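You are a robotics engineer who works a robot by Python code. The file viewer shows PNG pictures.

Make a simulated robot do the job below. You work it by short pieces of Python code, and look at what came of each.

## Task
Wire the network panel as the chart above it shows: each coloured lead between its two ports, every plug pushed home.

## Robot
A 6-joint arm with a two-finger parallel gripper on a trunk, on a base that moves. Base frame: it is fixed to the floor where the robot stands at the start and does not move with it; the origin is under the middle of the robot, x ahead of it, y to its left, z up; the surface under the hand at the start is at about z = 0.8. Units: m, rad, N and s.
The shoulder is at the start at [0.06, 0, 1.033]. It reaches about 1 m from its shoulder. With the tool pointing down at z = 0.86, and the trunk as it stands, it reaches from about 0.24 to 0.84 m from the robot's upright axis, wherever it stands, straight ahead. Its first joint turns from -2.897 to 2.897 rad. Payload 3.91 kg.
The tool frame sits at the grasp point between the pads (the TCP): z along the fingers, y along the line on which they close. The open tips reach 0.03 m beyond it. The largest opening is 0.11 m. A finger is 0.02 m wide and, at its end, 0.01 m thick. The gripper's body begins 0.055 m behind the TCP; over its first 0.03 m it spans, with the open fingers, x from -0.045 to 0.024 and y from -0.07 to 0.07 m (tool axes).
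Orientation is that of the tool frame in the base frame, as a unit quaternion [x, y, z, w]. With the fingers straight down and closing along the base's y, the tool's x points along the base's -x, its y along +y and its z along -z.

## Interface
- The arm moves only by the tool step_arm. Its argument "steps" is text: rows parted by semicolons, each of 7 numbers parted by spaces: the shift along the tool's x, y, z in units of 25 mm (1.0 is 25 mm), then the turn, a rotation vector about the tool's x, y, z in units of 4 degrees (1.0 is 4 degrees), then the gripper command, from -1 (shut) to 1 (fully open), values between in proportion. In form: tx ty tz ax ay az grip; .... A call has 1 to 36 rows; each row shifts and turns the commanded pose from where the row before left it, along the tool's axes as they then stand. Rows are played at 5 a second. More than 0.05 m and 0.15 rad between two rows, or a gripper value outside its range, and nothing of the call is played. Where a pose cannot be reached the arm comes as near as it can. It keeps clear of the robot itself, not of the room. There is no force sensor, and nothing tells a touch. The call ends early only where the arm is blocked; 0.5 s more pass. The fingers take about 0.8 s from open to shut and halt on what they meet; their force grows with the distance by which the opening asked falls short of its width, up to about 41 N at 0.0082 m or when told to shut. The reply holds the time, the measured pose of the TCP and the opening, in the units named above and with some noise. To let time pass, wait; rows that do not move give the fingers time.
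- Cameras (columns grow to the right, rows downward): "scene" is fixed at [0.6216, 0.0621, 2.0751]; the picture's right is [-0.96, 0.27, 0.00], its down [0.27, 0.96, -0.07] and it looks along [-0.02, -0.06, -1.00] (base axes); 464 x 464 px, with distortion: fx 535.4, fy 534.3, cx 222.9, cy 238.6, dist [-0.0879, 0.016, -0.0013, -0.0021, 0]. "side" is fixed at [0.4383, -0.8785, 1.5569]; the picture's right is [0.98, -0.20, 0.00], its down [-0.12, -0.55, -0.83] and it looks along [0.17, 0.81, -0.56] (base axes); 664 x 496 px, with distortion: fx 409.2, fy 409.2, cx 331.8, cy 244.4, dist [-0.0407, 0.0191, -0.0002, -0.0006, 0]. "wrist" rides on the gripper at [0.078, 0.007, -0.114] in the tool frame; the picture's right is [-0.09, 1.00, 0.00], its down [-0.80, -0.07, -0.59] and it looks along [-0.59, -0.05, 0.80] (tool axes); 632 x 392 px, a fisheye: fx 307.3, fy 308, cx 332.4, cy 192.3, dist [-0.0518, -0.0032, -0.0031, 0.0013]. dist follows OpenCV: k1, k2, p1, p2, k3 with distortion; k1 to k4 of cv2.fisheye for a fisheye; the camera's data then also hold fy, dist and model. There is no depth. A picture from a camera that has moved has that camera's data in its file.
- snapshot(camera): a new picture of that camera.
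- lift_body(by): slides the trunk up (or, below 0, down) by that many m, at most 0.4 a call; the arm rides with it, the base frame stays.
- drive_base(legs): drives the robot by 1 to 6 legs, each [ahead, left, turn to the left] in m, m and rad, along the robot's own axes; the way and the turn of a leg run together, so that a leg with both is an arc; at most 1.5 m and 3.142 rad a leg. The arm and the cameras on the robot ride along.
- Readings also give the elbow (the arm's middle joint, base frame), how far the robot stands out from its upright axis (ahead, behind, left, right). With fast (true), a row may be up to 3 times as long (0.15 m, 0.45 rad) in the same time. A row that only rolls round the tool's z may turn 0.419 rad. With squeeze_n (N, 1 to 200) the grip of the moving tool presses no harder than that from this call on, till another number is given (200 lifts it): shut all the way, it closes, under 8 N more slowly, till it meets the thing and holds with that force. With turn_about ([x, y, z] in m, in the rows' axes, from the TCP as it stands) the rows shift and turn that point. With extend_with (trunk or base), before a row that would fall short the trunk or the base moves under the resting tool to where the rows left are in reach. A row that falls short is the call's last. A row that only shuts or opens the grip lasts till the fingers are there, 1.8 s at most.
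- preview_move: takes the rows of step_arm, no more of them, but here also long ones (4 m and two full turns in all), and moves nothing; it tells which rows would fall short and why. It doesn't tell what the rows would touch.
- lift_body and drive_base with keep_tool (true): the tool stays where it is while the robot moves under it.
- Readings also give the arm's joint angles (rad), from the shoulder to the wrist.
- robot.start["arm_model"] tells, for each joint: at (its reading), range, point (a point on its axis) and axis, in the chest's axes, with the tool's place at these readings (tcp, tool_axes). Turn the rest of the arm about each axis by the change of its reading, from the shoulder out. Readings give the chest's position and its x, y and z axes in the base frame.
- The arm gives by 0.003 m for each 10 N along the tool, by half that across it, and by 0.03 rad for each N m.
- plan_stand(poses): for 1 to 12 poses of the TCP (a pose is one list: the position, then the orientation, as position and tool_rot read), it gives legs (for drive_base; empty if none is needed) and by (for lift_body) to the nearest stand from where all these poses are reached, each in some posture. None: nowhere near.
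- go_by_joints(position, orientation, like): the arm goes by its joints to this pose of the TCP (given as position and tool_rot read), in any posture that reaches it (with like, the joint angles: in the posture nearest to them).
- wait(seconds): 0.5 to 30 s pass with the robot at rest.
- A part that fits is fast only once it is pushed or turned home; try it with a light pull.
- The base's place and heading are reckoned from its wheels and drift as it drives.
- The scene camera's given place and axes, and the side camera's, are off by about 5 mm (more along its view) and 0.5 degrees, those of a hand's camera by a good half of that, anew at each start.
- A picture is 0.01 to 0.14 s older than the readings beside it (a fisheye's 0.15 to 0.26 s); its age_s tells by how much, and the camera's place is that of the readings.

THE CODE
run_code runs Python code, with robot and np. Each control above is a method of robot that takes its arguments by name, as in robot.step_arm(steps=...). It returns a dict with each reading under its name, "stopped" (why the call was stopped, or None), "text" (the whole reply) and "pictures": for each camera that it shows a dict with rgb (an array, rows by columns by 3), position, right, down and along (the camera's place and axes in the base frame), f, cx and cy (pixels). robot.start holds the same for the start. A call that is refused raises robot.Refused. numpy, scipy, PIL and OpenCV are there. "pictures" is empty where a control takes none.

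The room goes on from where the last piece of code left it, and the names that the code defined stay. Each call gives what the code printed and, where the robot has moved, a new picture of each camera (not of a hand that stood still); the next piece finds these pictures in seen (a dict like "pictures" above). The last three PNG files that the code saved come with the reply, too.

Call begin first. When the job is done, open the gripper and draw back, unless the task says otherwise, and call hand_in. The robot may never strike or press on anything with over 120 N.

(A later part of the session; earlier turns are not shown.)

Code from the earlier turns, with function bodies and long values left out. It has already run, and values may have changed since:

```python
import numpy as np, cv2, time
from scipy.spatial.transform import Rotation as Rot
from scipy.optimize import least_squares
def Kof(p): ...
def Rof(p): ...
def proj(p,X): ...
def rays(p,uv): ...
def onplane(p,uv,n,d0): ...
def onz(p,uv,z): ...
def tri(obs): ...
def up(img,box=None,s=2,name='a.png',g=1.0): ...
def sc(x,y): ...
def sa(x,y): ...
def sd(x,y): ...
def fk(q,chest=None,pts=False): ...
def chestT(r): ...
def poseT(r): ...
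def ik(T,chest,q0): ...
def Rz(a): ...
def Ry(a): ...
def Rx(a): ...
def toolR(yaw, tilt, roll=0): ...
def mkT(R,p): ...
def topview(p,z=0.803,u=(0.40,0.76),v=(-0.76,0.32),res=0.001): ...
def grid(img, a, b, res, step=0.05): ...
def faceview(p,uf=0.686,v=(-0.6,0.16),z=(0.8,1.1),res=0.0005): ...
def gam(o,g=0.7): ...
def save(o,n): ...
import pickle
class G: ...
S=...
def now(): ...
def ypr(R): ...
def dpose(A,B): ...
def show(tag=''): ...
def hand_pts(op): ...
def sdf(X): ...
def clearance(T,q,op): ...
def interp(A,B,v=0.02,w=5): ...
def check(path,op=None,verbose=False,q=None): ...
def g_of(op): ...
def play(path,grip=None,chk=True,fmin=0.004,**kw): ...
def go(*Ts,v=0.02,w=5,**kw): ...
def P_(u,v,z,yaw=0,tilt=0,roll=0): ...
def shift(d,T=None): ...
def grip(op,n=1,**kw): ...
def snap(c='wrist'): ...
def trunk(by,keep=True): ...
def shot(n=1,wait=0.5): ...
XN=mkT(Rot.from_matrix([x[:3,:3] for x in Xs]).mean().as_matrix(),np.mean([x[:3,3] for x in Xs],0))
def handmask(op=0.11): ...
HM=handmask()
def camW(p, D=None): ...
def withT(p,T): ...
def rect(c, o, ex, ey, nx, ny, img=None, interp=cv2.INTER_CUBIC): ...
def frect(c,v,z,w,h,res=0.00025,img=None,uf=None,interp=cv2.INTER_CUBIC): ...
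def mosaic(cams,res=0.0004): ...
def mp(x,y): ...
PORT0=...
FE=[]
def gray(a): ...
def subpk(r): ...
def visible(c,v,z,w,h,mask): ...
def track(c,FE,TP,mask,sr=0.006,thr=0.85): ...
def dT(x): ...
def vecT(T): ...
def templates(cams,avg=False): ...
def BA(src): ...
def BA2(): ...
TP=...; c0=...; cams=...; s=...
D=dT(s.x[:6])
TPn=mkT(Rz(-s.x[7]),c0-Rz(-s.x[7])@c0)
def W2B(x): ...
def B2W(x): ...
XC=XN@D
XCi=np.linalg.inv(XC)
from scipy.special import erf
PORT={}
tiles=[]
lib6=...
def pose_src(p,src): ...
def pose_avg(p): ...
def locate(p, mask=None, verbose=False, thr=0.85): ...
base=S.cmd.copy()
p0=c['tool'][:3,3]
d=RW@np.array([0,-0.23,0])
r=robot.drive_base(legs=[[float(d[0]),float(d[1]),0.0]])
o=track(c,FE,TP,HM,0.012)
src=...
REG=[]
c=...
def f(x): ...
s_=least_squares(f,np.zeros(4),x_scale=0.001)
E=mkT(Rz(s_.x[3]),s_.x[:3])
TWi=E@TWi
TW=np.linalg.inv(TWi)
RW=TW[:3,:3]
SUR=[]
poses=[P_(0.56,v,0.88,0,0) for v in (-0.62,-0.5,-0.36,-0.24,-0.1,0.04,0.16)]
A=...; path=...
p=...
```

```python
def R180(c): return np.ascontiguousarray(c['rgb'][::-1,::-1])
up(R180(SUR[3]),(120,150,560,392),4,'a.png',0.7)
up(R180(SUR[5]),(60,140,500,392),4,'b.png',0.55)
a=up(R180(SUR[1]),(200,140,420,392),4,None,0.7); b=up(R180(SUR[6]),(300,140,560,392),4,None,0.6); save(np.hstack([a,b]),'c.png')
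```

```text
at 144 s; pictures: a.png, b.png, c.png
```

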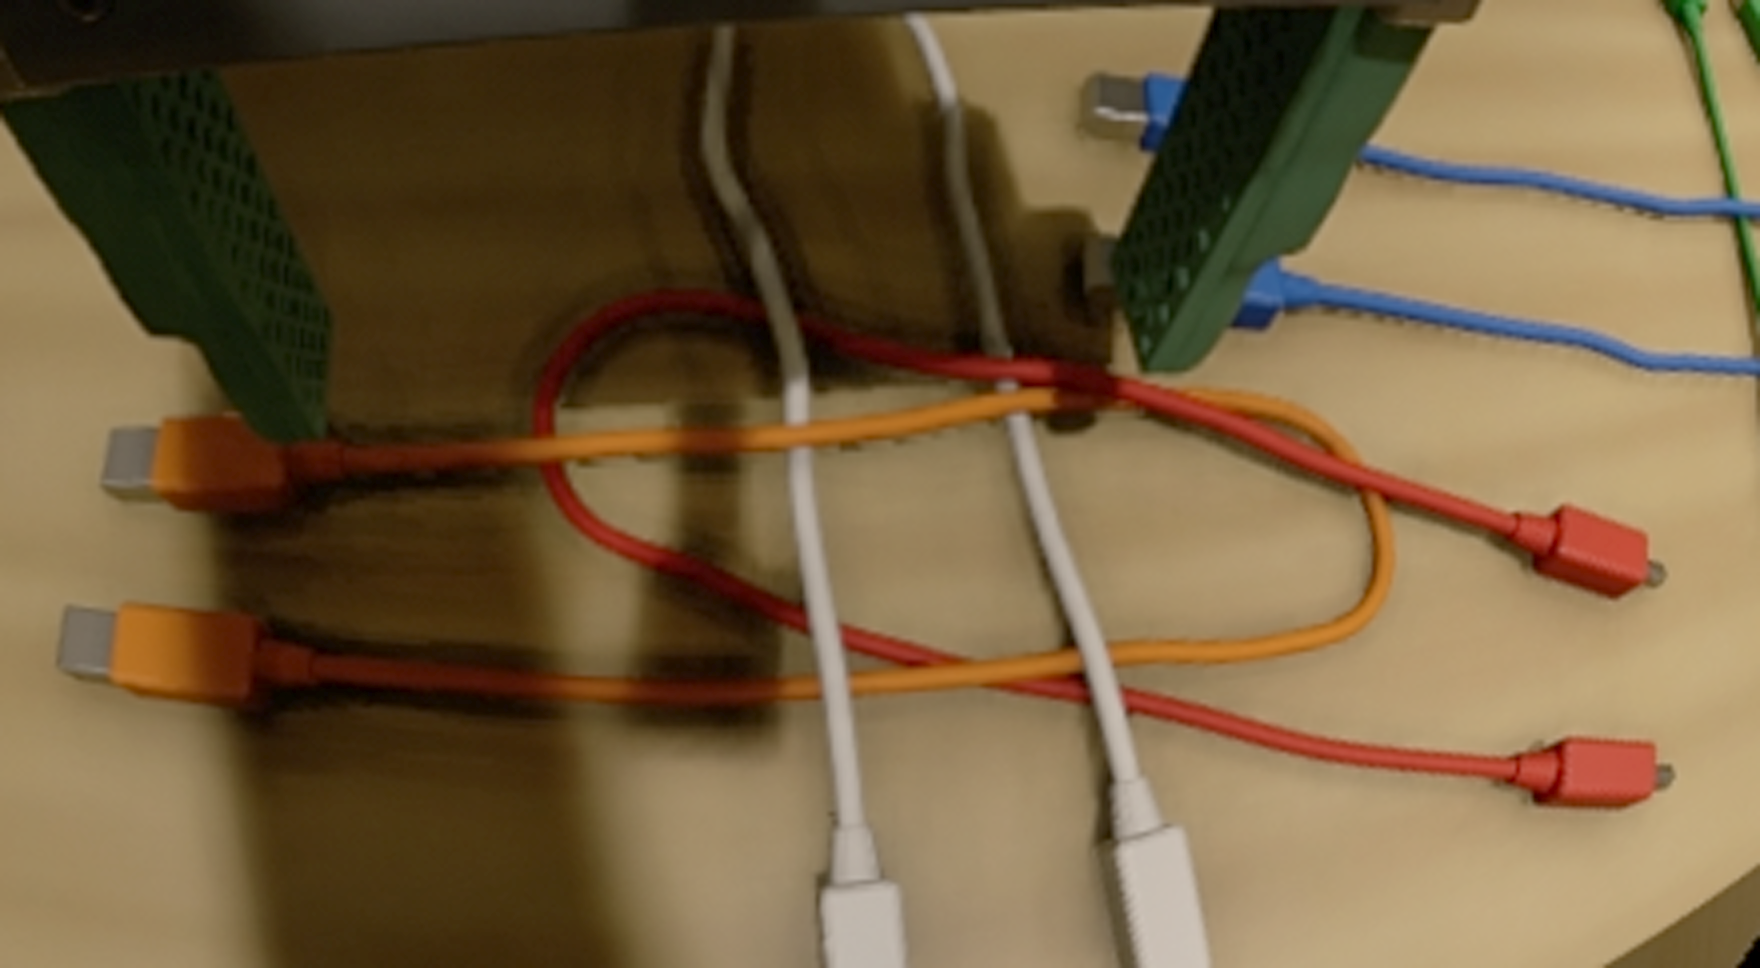

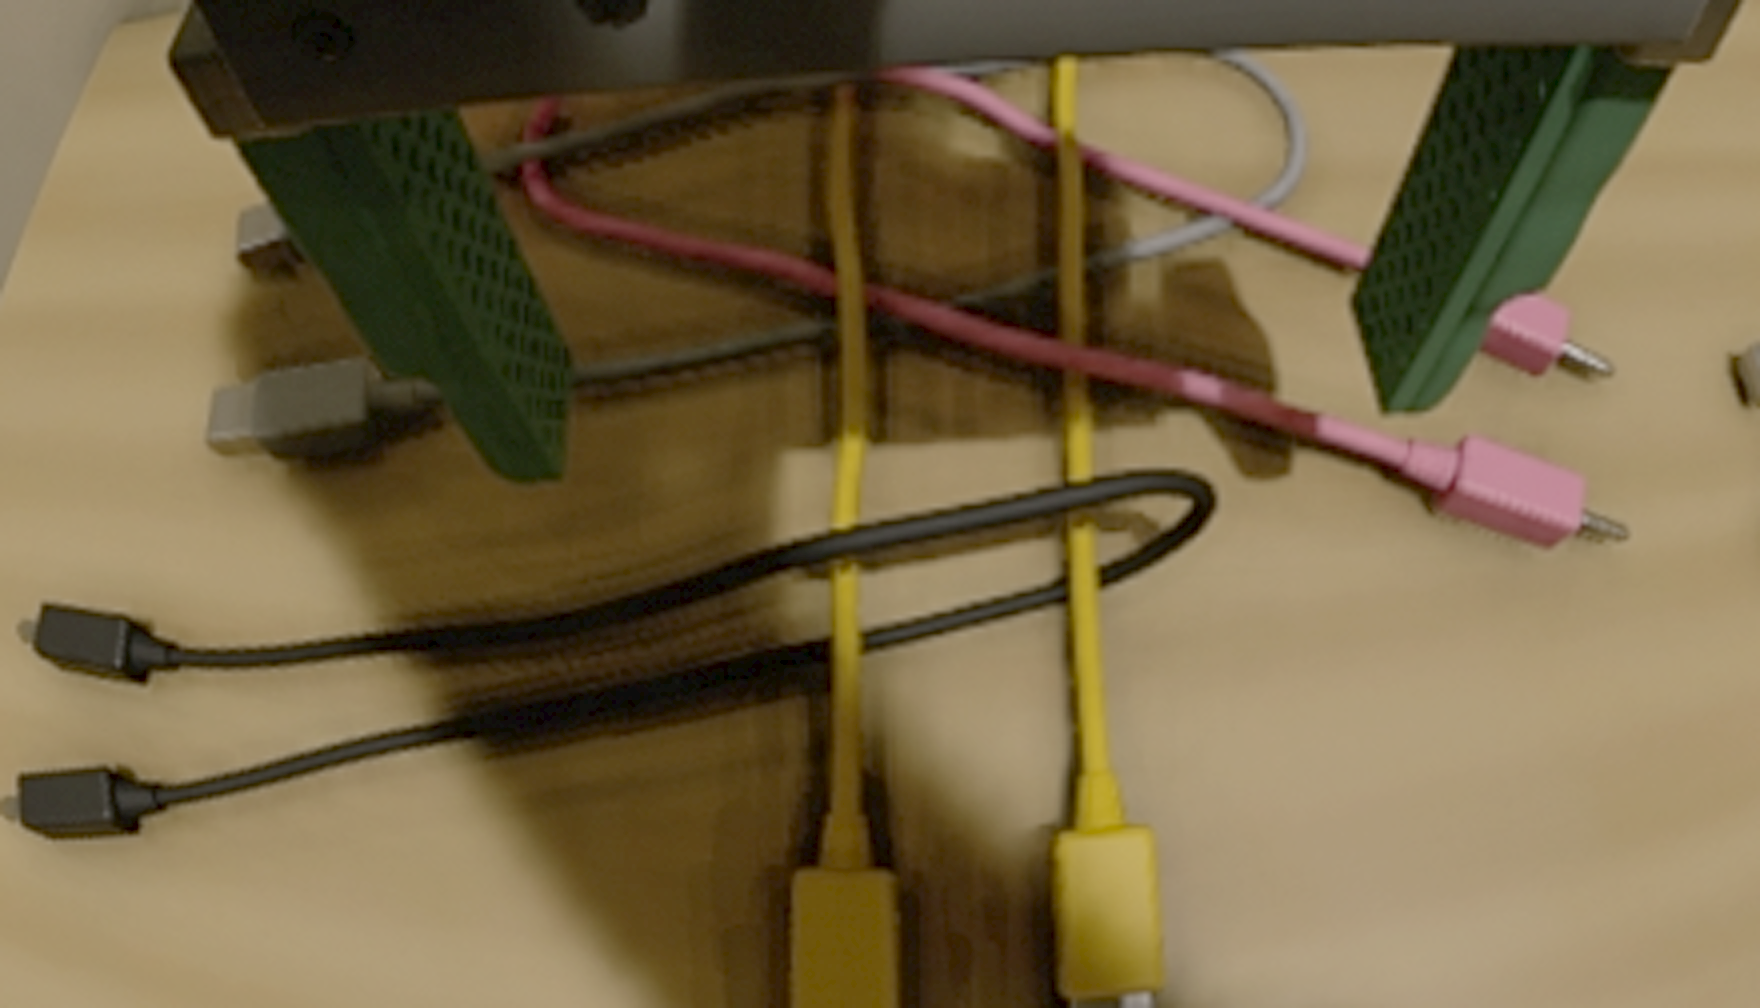

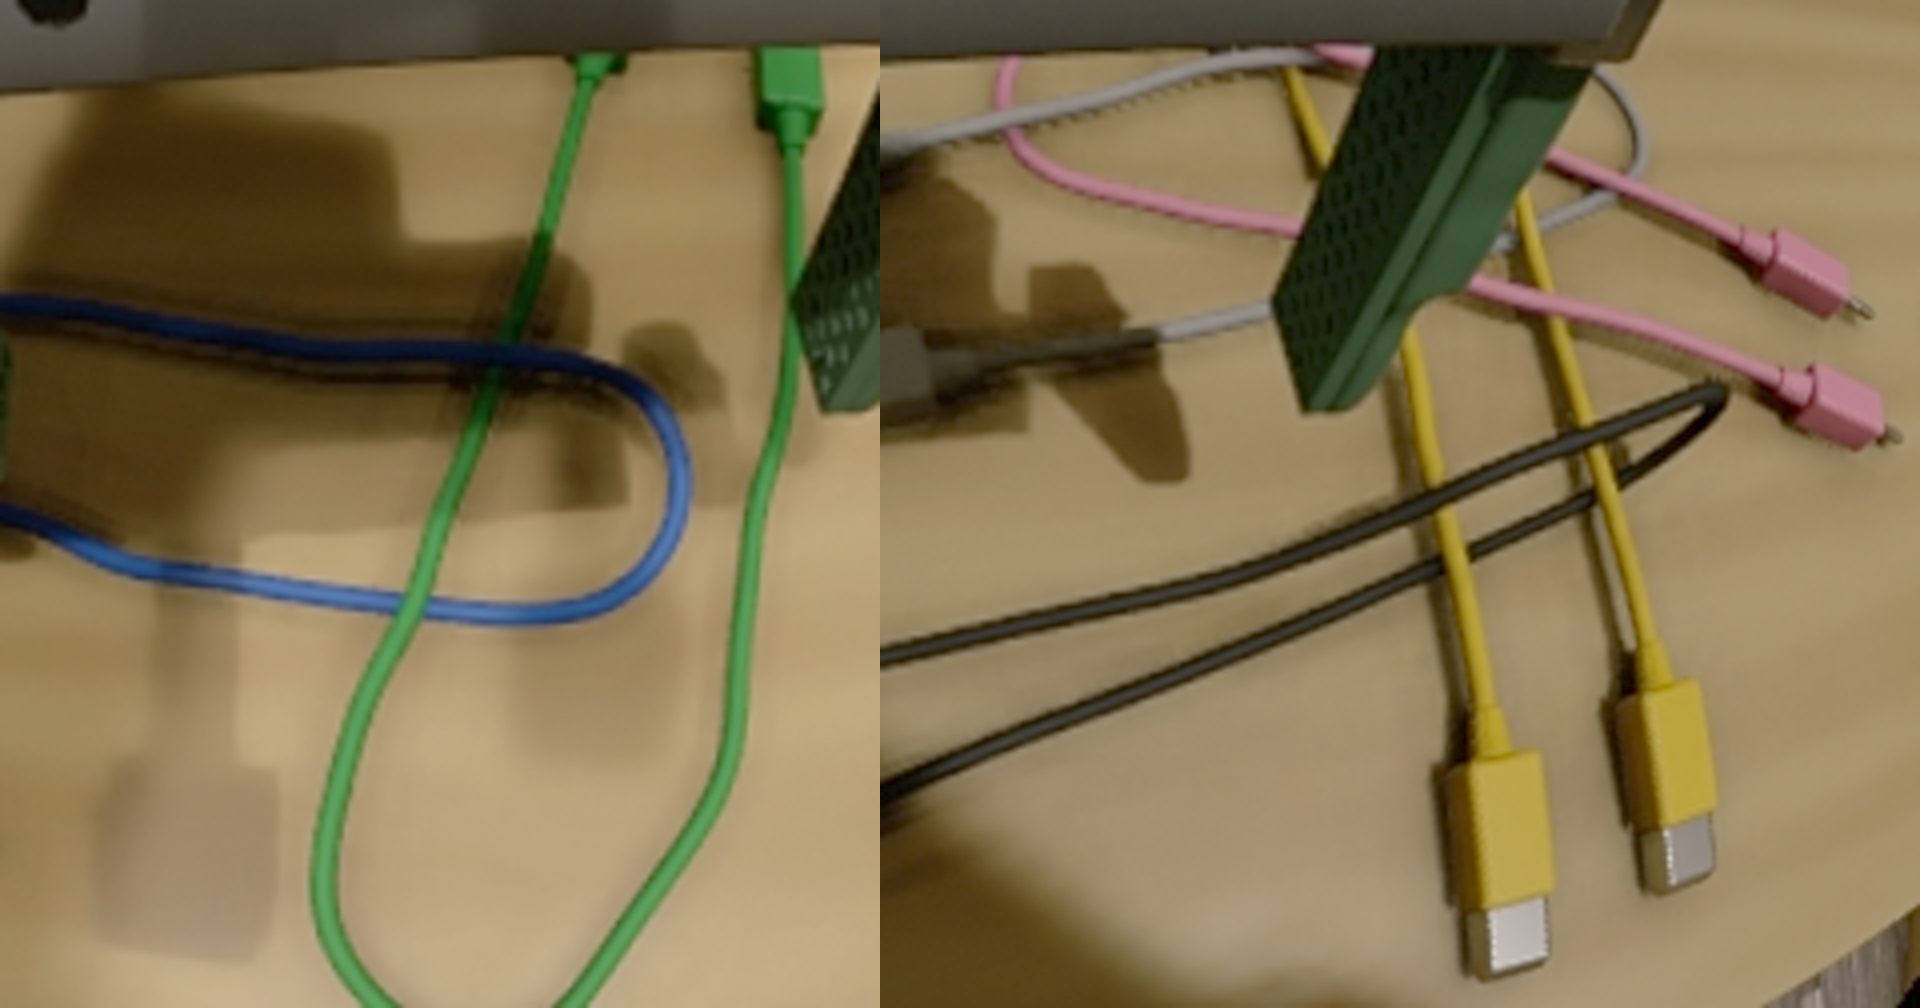

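```python
def drawpts(c,img,P,col,s,box,flip=True,lines=None):
    m=proj(c,P)
    if flip: m=np.c_[631-m[:,0],391-m[:,1]]
    m=(m-np.array(box[:2])+0.5)*s-0.5
    if lines is None:
        for x in m: cv2.circle(img,tuple(np.round(x*16).astype(int)),2*16,col,-1,cv2.LINE_AA,4)
    else:
        for a,b in lines: cv2.line(img,tuple(np.round(m[a]*16).astype(int)),tuple(np.round(m[b]*16).astype(int)),col,1,cv2.LINE_AA,4)
def fingers_overlay(p,box=(170,150,450,290),s=5):
    c=withT(p,XC); im=up(R180(p),box,s,None,0.55); op=p['r']['opening']
    for sg in (-1,1):
        P=np.array([(x,sg*(op/2+t),z) for z in (0.03,0.0) for x,t in ((-0.01,0),(0.01,0),(0.01,0.01),(-0.01,0.01))])
        drawpts(c,im,P,(255,0,0),s,box,lines=[(0,1),(1,2),(2,3),(3,0),(0,4),(1,5),(2,6)])
    return im
go(shift([0,0,0.1])); go(P_(0.55,-0.3,1.0,0,20),P_(0.53,-0.43,0.96,0,45)); 
FG=[]
for op in (0.11,0.04,0.016,0.0):
    grip(op); FG.append(shot(3,1.0)); print(op,S.r['opening'])
save(np.vstack([fingers_overlay(FG[0]),fingers_overlay(FG[1])]),'a.png')
save(np.vstack([fingers_overlay(FG[2]),fingers_overlay(FG[3])]),'b.png')
up(snap('side')['rgb'],(280,170,460,330),6,'c.png',0.55)
```

```text
0.11 0.11
0.04 0.0397
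0.016 0.0155
0.0 0.0001
at 160 s; pictures: scene, wrist, side, a.png, b.png, c.png
```

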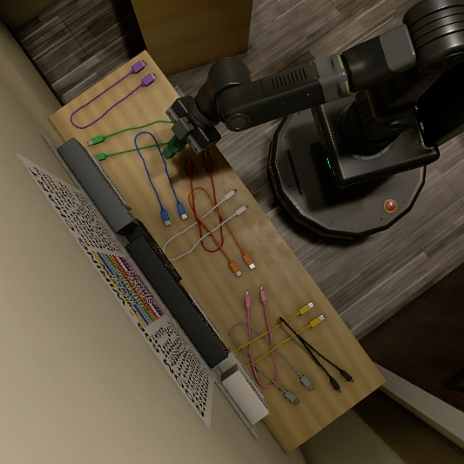

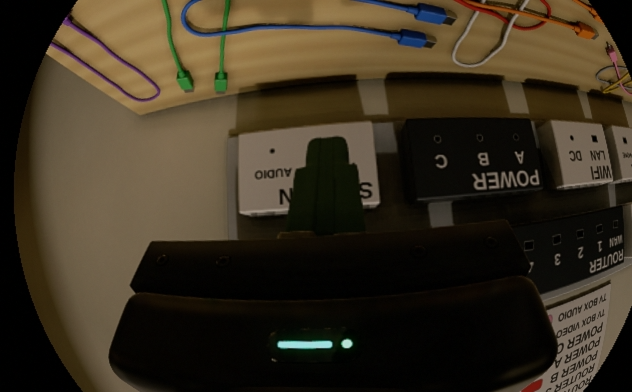

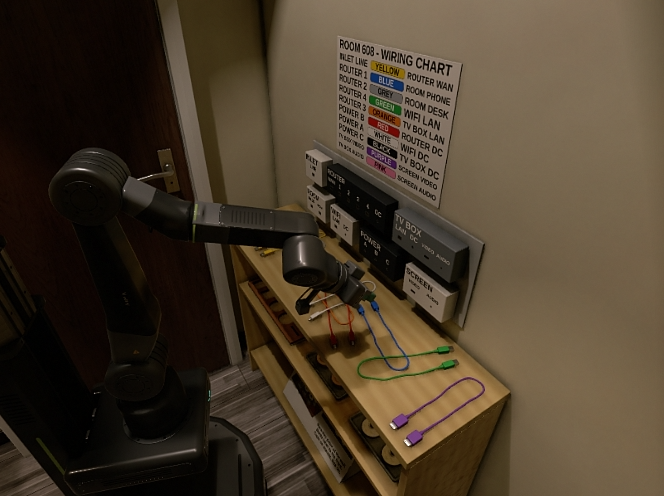

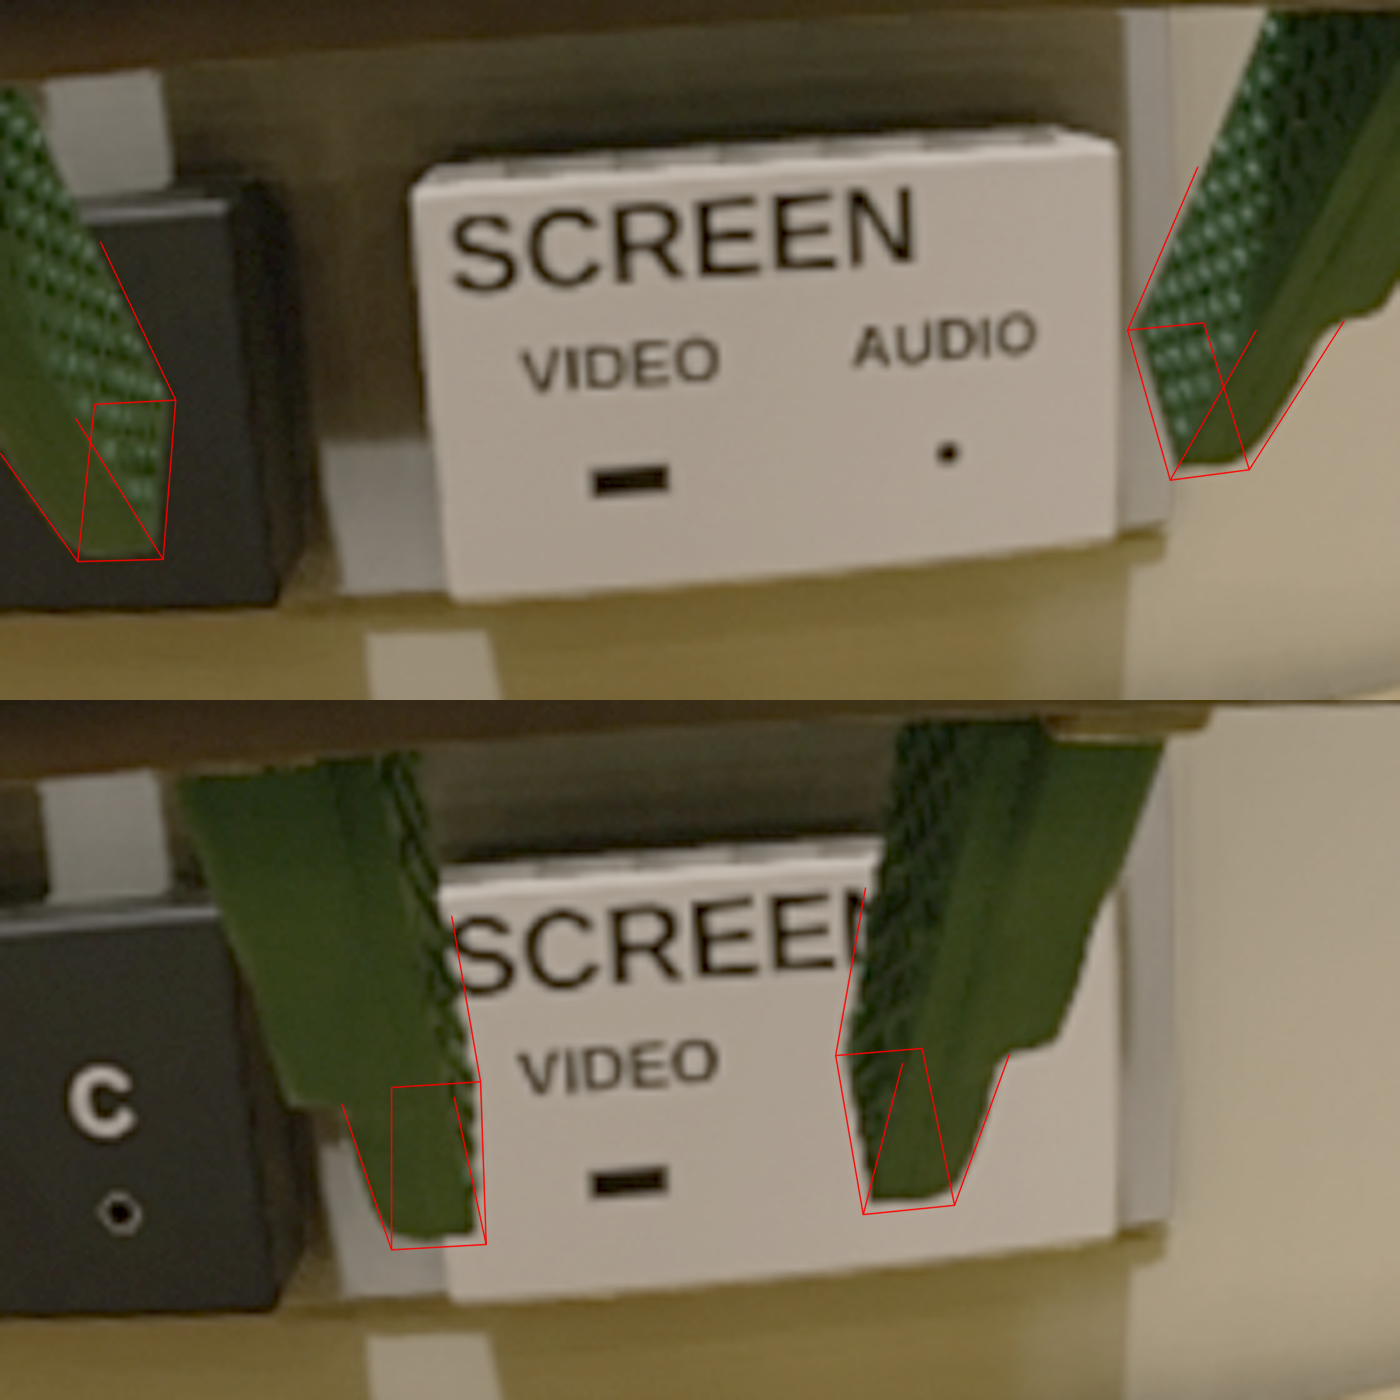

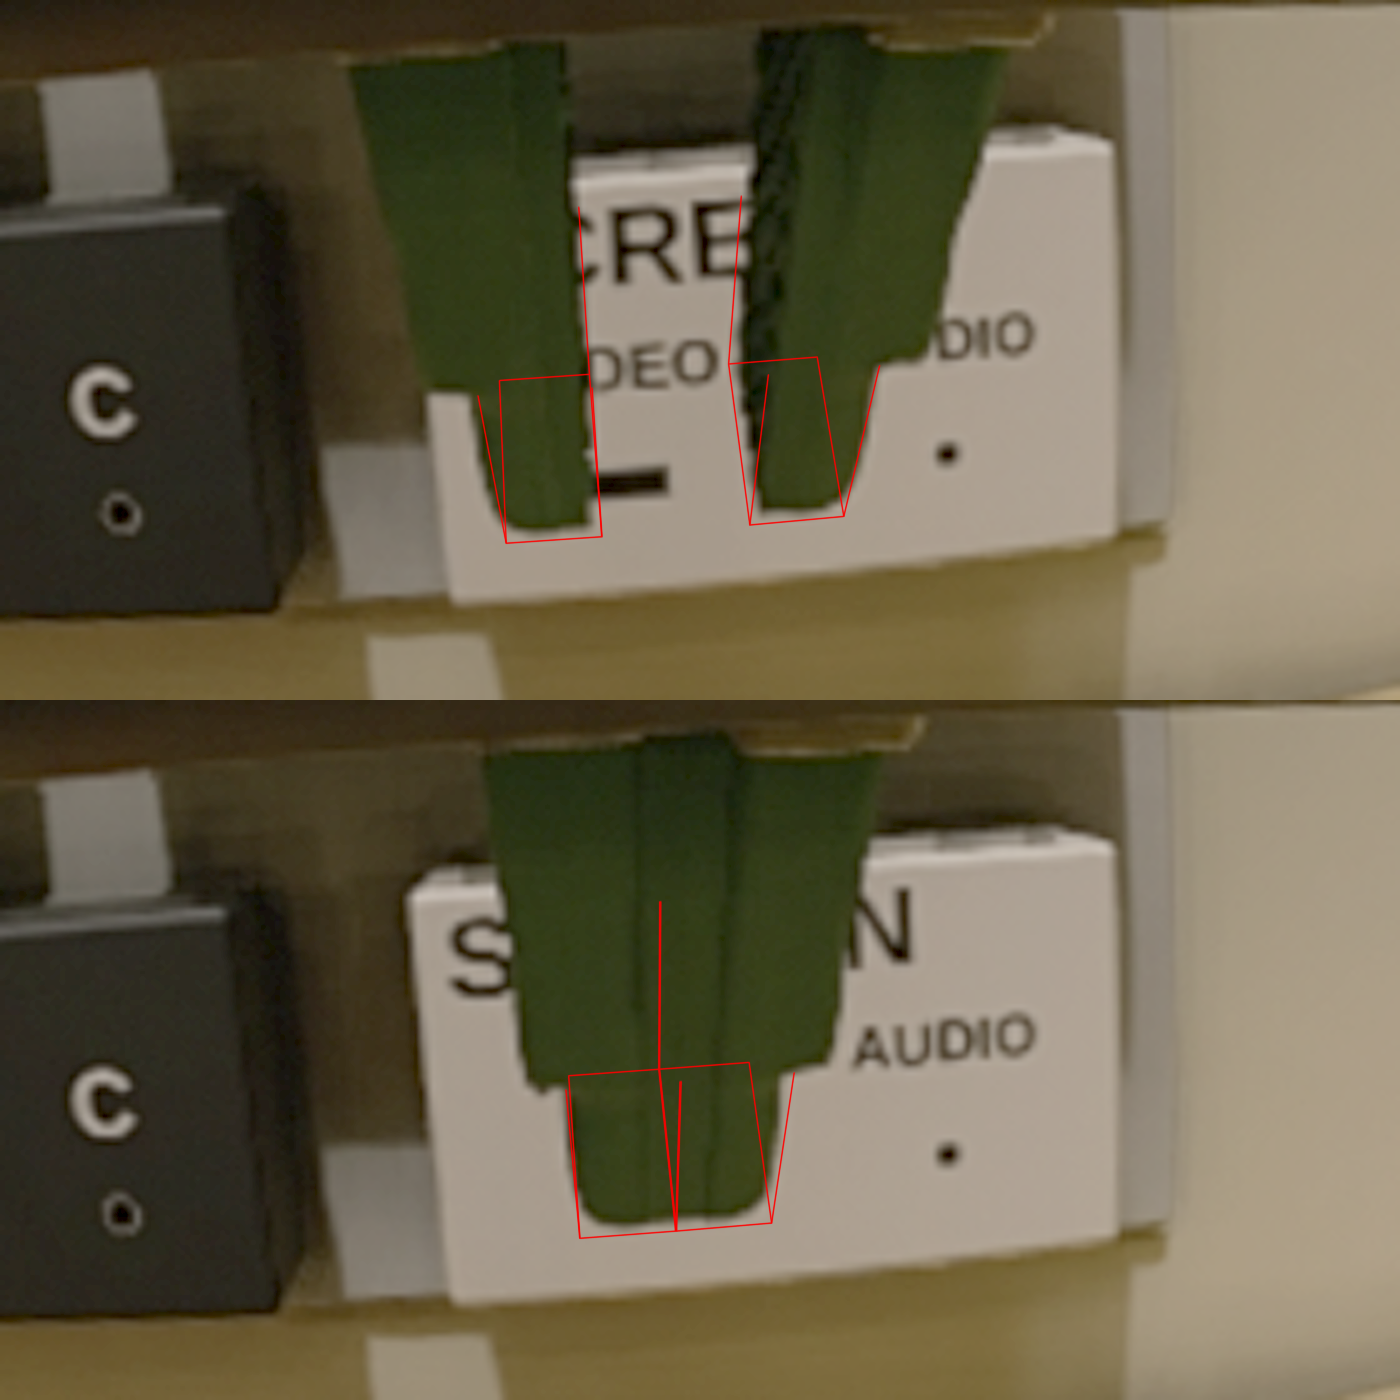

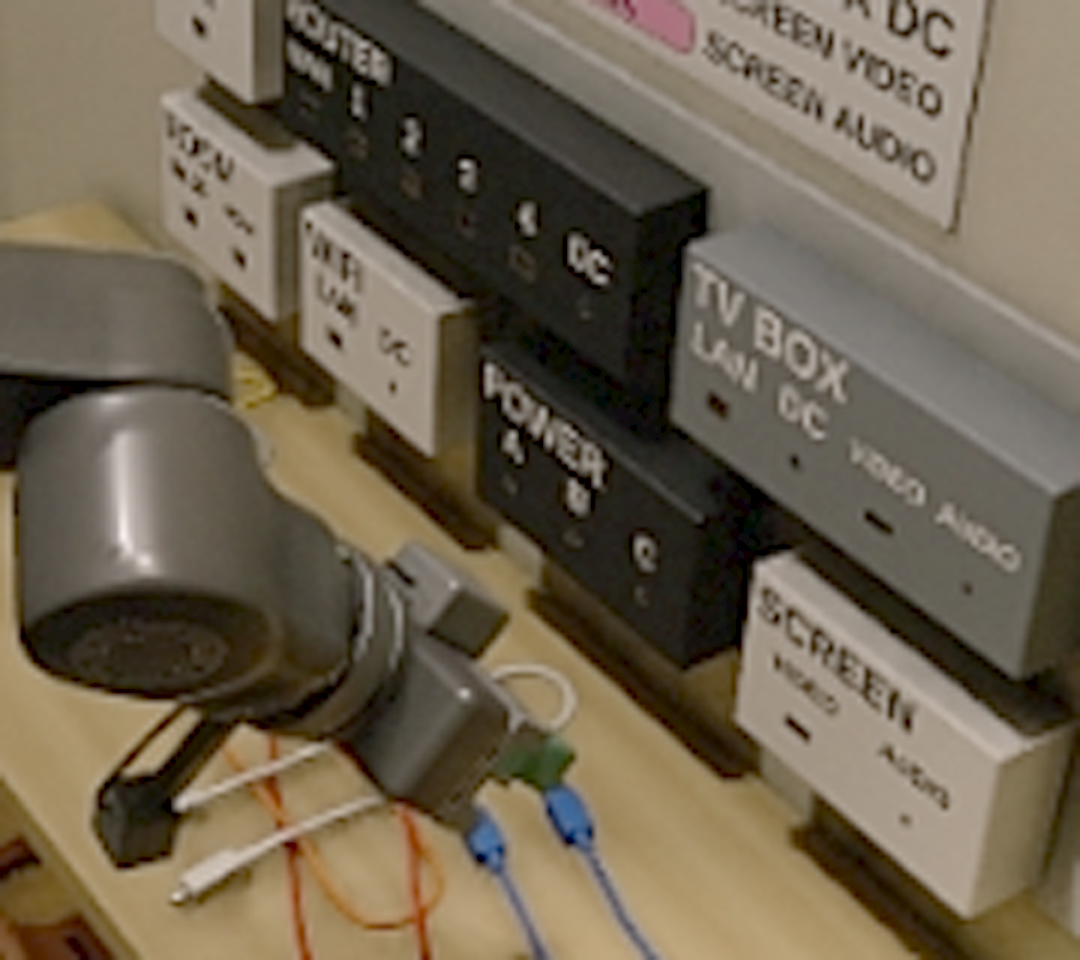

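```python
def hover(X,yaw,tilt,h=0.03,ahead=0.0):
    R=toolR(yaw,tilt); p=np.array([X[0],X[1],S.zt+h])+Rz(np.radians(yaw))@np.array([ahead,0,0])-R@np.array([0.01,0,0.03]); return mkT(R,p)
def ypath(A,B,v=0.02,w=5):
    # interpolate in (yaw,tilt) so that the yaw goes the way asked
    n=max(1,int(np.ceil(max(np.linalg.norm(np.array(B[:3])-A[:3])/v,np.abs(np.array(B[3:])-A[3:]).max()/w))))
    return [P_(*(np.array(A)+(np.array(B)-np.array(A))*k/n)) for k in range(1,n+1)]
S.zt=0.801
grip(0.11)
VW={}
plan=[('purple',(0.475,-0.645),[(0,35),(-45,35),(-90,35)]),('red',(0.52,-0.41),[(-90,35),(-25,35),(20,35)]),('orange',(0.537,-0.147),[(0,35),(45,35),(-30,35)]),('pink',(0.558,-0.058),[(-35,35),(10,35),(50,35)])]
for nm,X,vs in plan:
    VW[nm]=[]
    go(hover(X,*vs[0],0.09,0.03))
    for yw,tl in vs:
        go(hover(X,yw,tl,0.035,0.02)); p=shot(3); c=locate(p,verbose=True); VW[nm].append(c)
    go(shift([0,0,0.05]))
def crop(c,X,half=45,s=5,g=0.6):
    m=proj(c,X)[0]; x,y=int(round(631-m[0])),int(round(391-m[1])); x=np.clip(x,half,631-half); y=np.clip(y,half,391-half)
    box=(x-half,y-half,x+half,y+half); return up(R180(c),box,s,None,g),box
save(np.vstack([np.hstack([crop(c,[*X,0.807],55,5)[0] for c in VW[nm]]) for nm,X,_ in plan[:2]]),'a.png')
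save(np.vstack([np.hstack([crop(c,[*X,0.807],55,5)[0] for c in VW[nm]]) for nm,X,_ in plan[2:]]),'b.png')
```

```text
locate n 0 rms -1.00 vis-read mm [0. 0. 0.]
locate n 0 rms -1.00 vis-read mm [0. 0. 0.]
locate n 0 rms -1.00 vis-read mm [0. 0. 0.]
locate n 3 rms 0.09 vis-read mm [-0.33  0.2  -0.62]
locate n 5 rms 0.07 vis-read mm [-0.72 -0.24 -0.45]
locate n 0 rms -1.00 vis-read mm [0. 0. 0.]
locate n 6 rms 0.05 vis-read mm [ 0.24 -0.4  -0.15]
locate n 2 rms 0.04 vis-read mm [-0.29 -0.16  0.32]
locate n 1 rms 0.02 vis-read mm [ 0.29 -0.78 -0.75]
locate n 3 rms 0.06 vis-read mm [-0.61  0.07 -0.7 ]
locate n 4 rms 0.05 vis-read mm [-0.21 -0.1  -0.12]
locate n 0 rms -1.00 vis-read mm [0. 0. 0.]
at 209 s; pictures: scene, wrist, side, a.png, b.png
```

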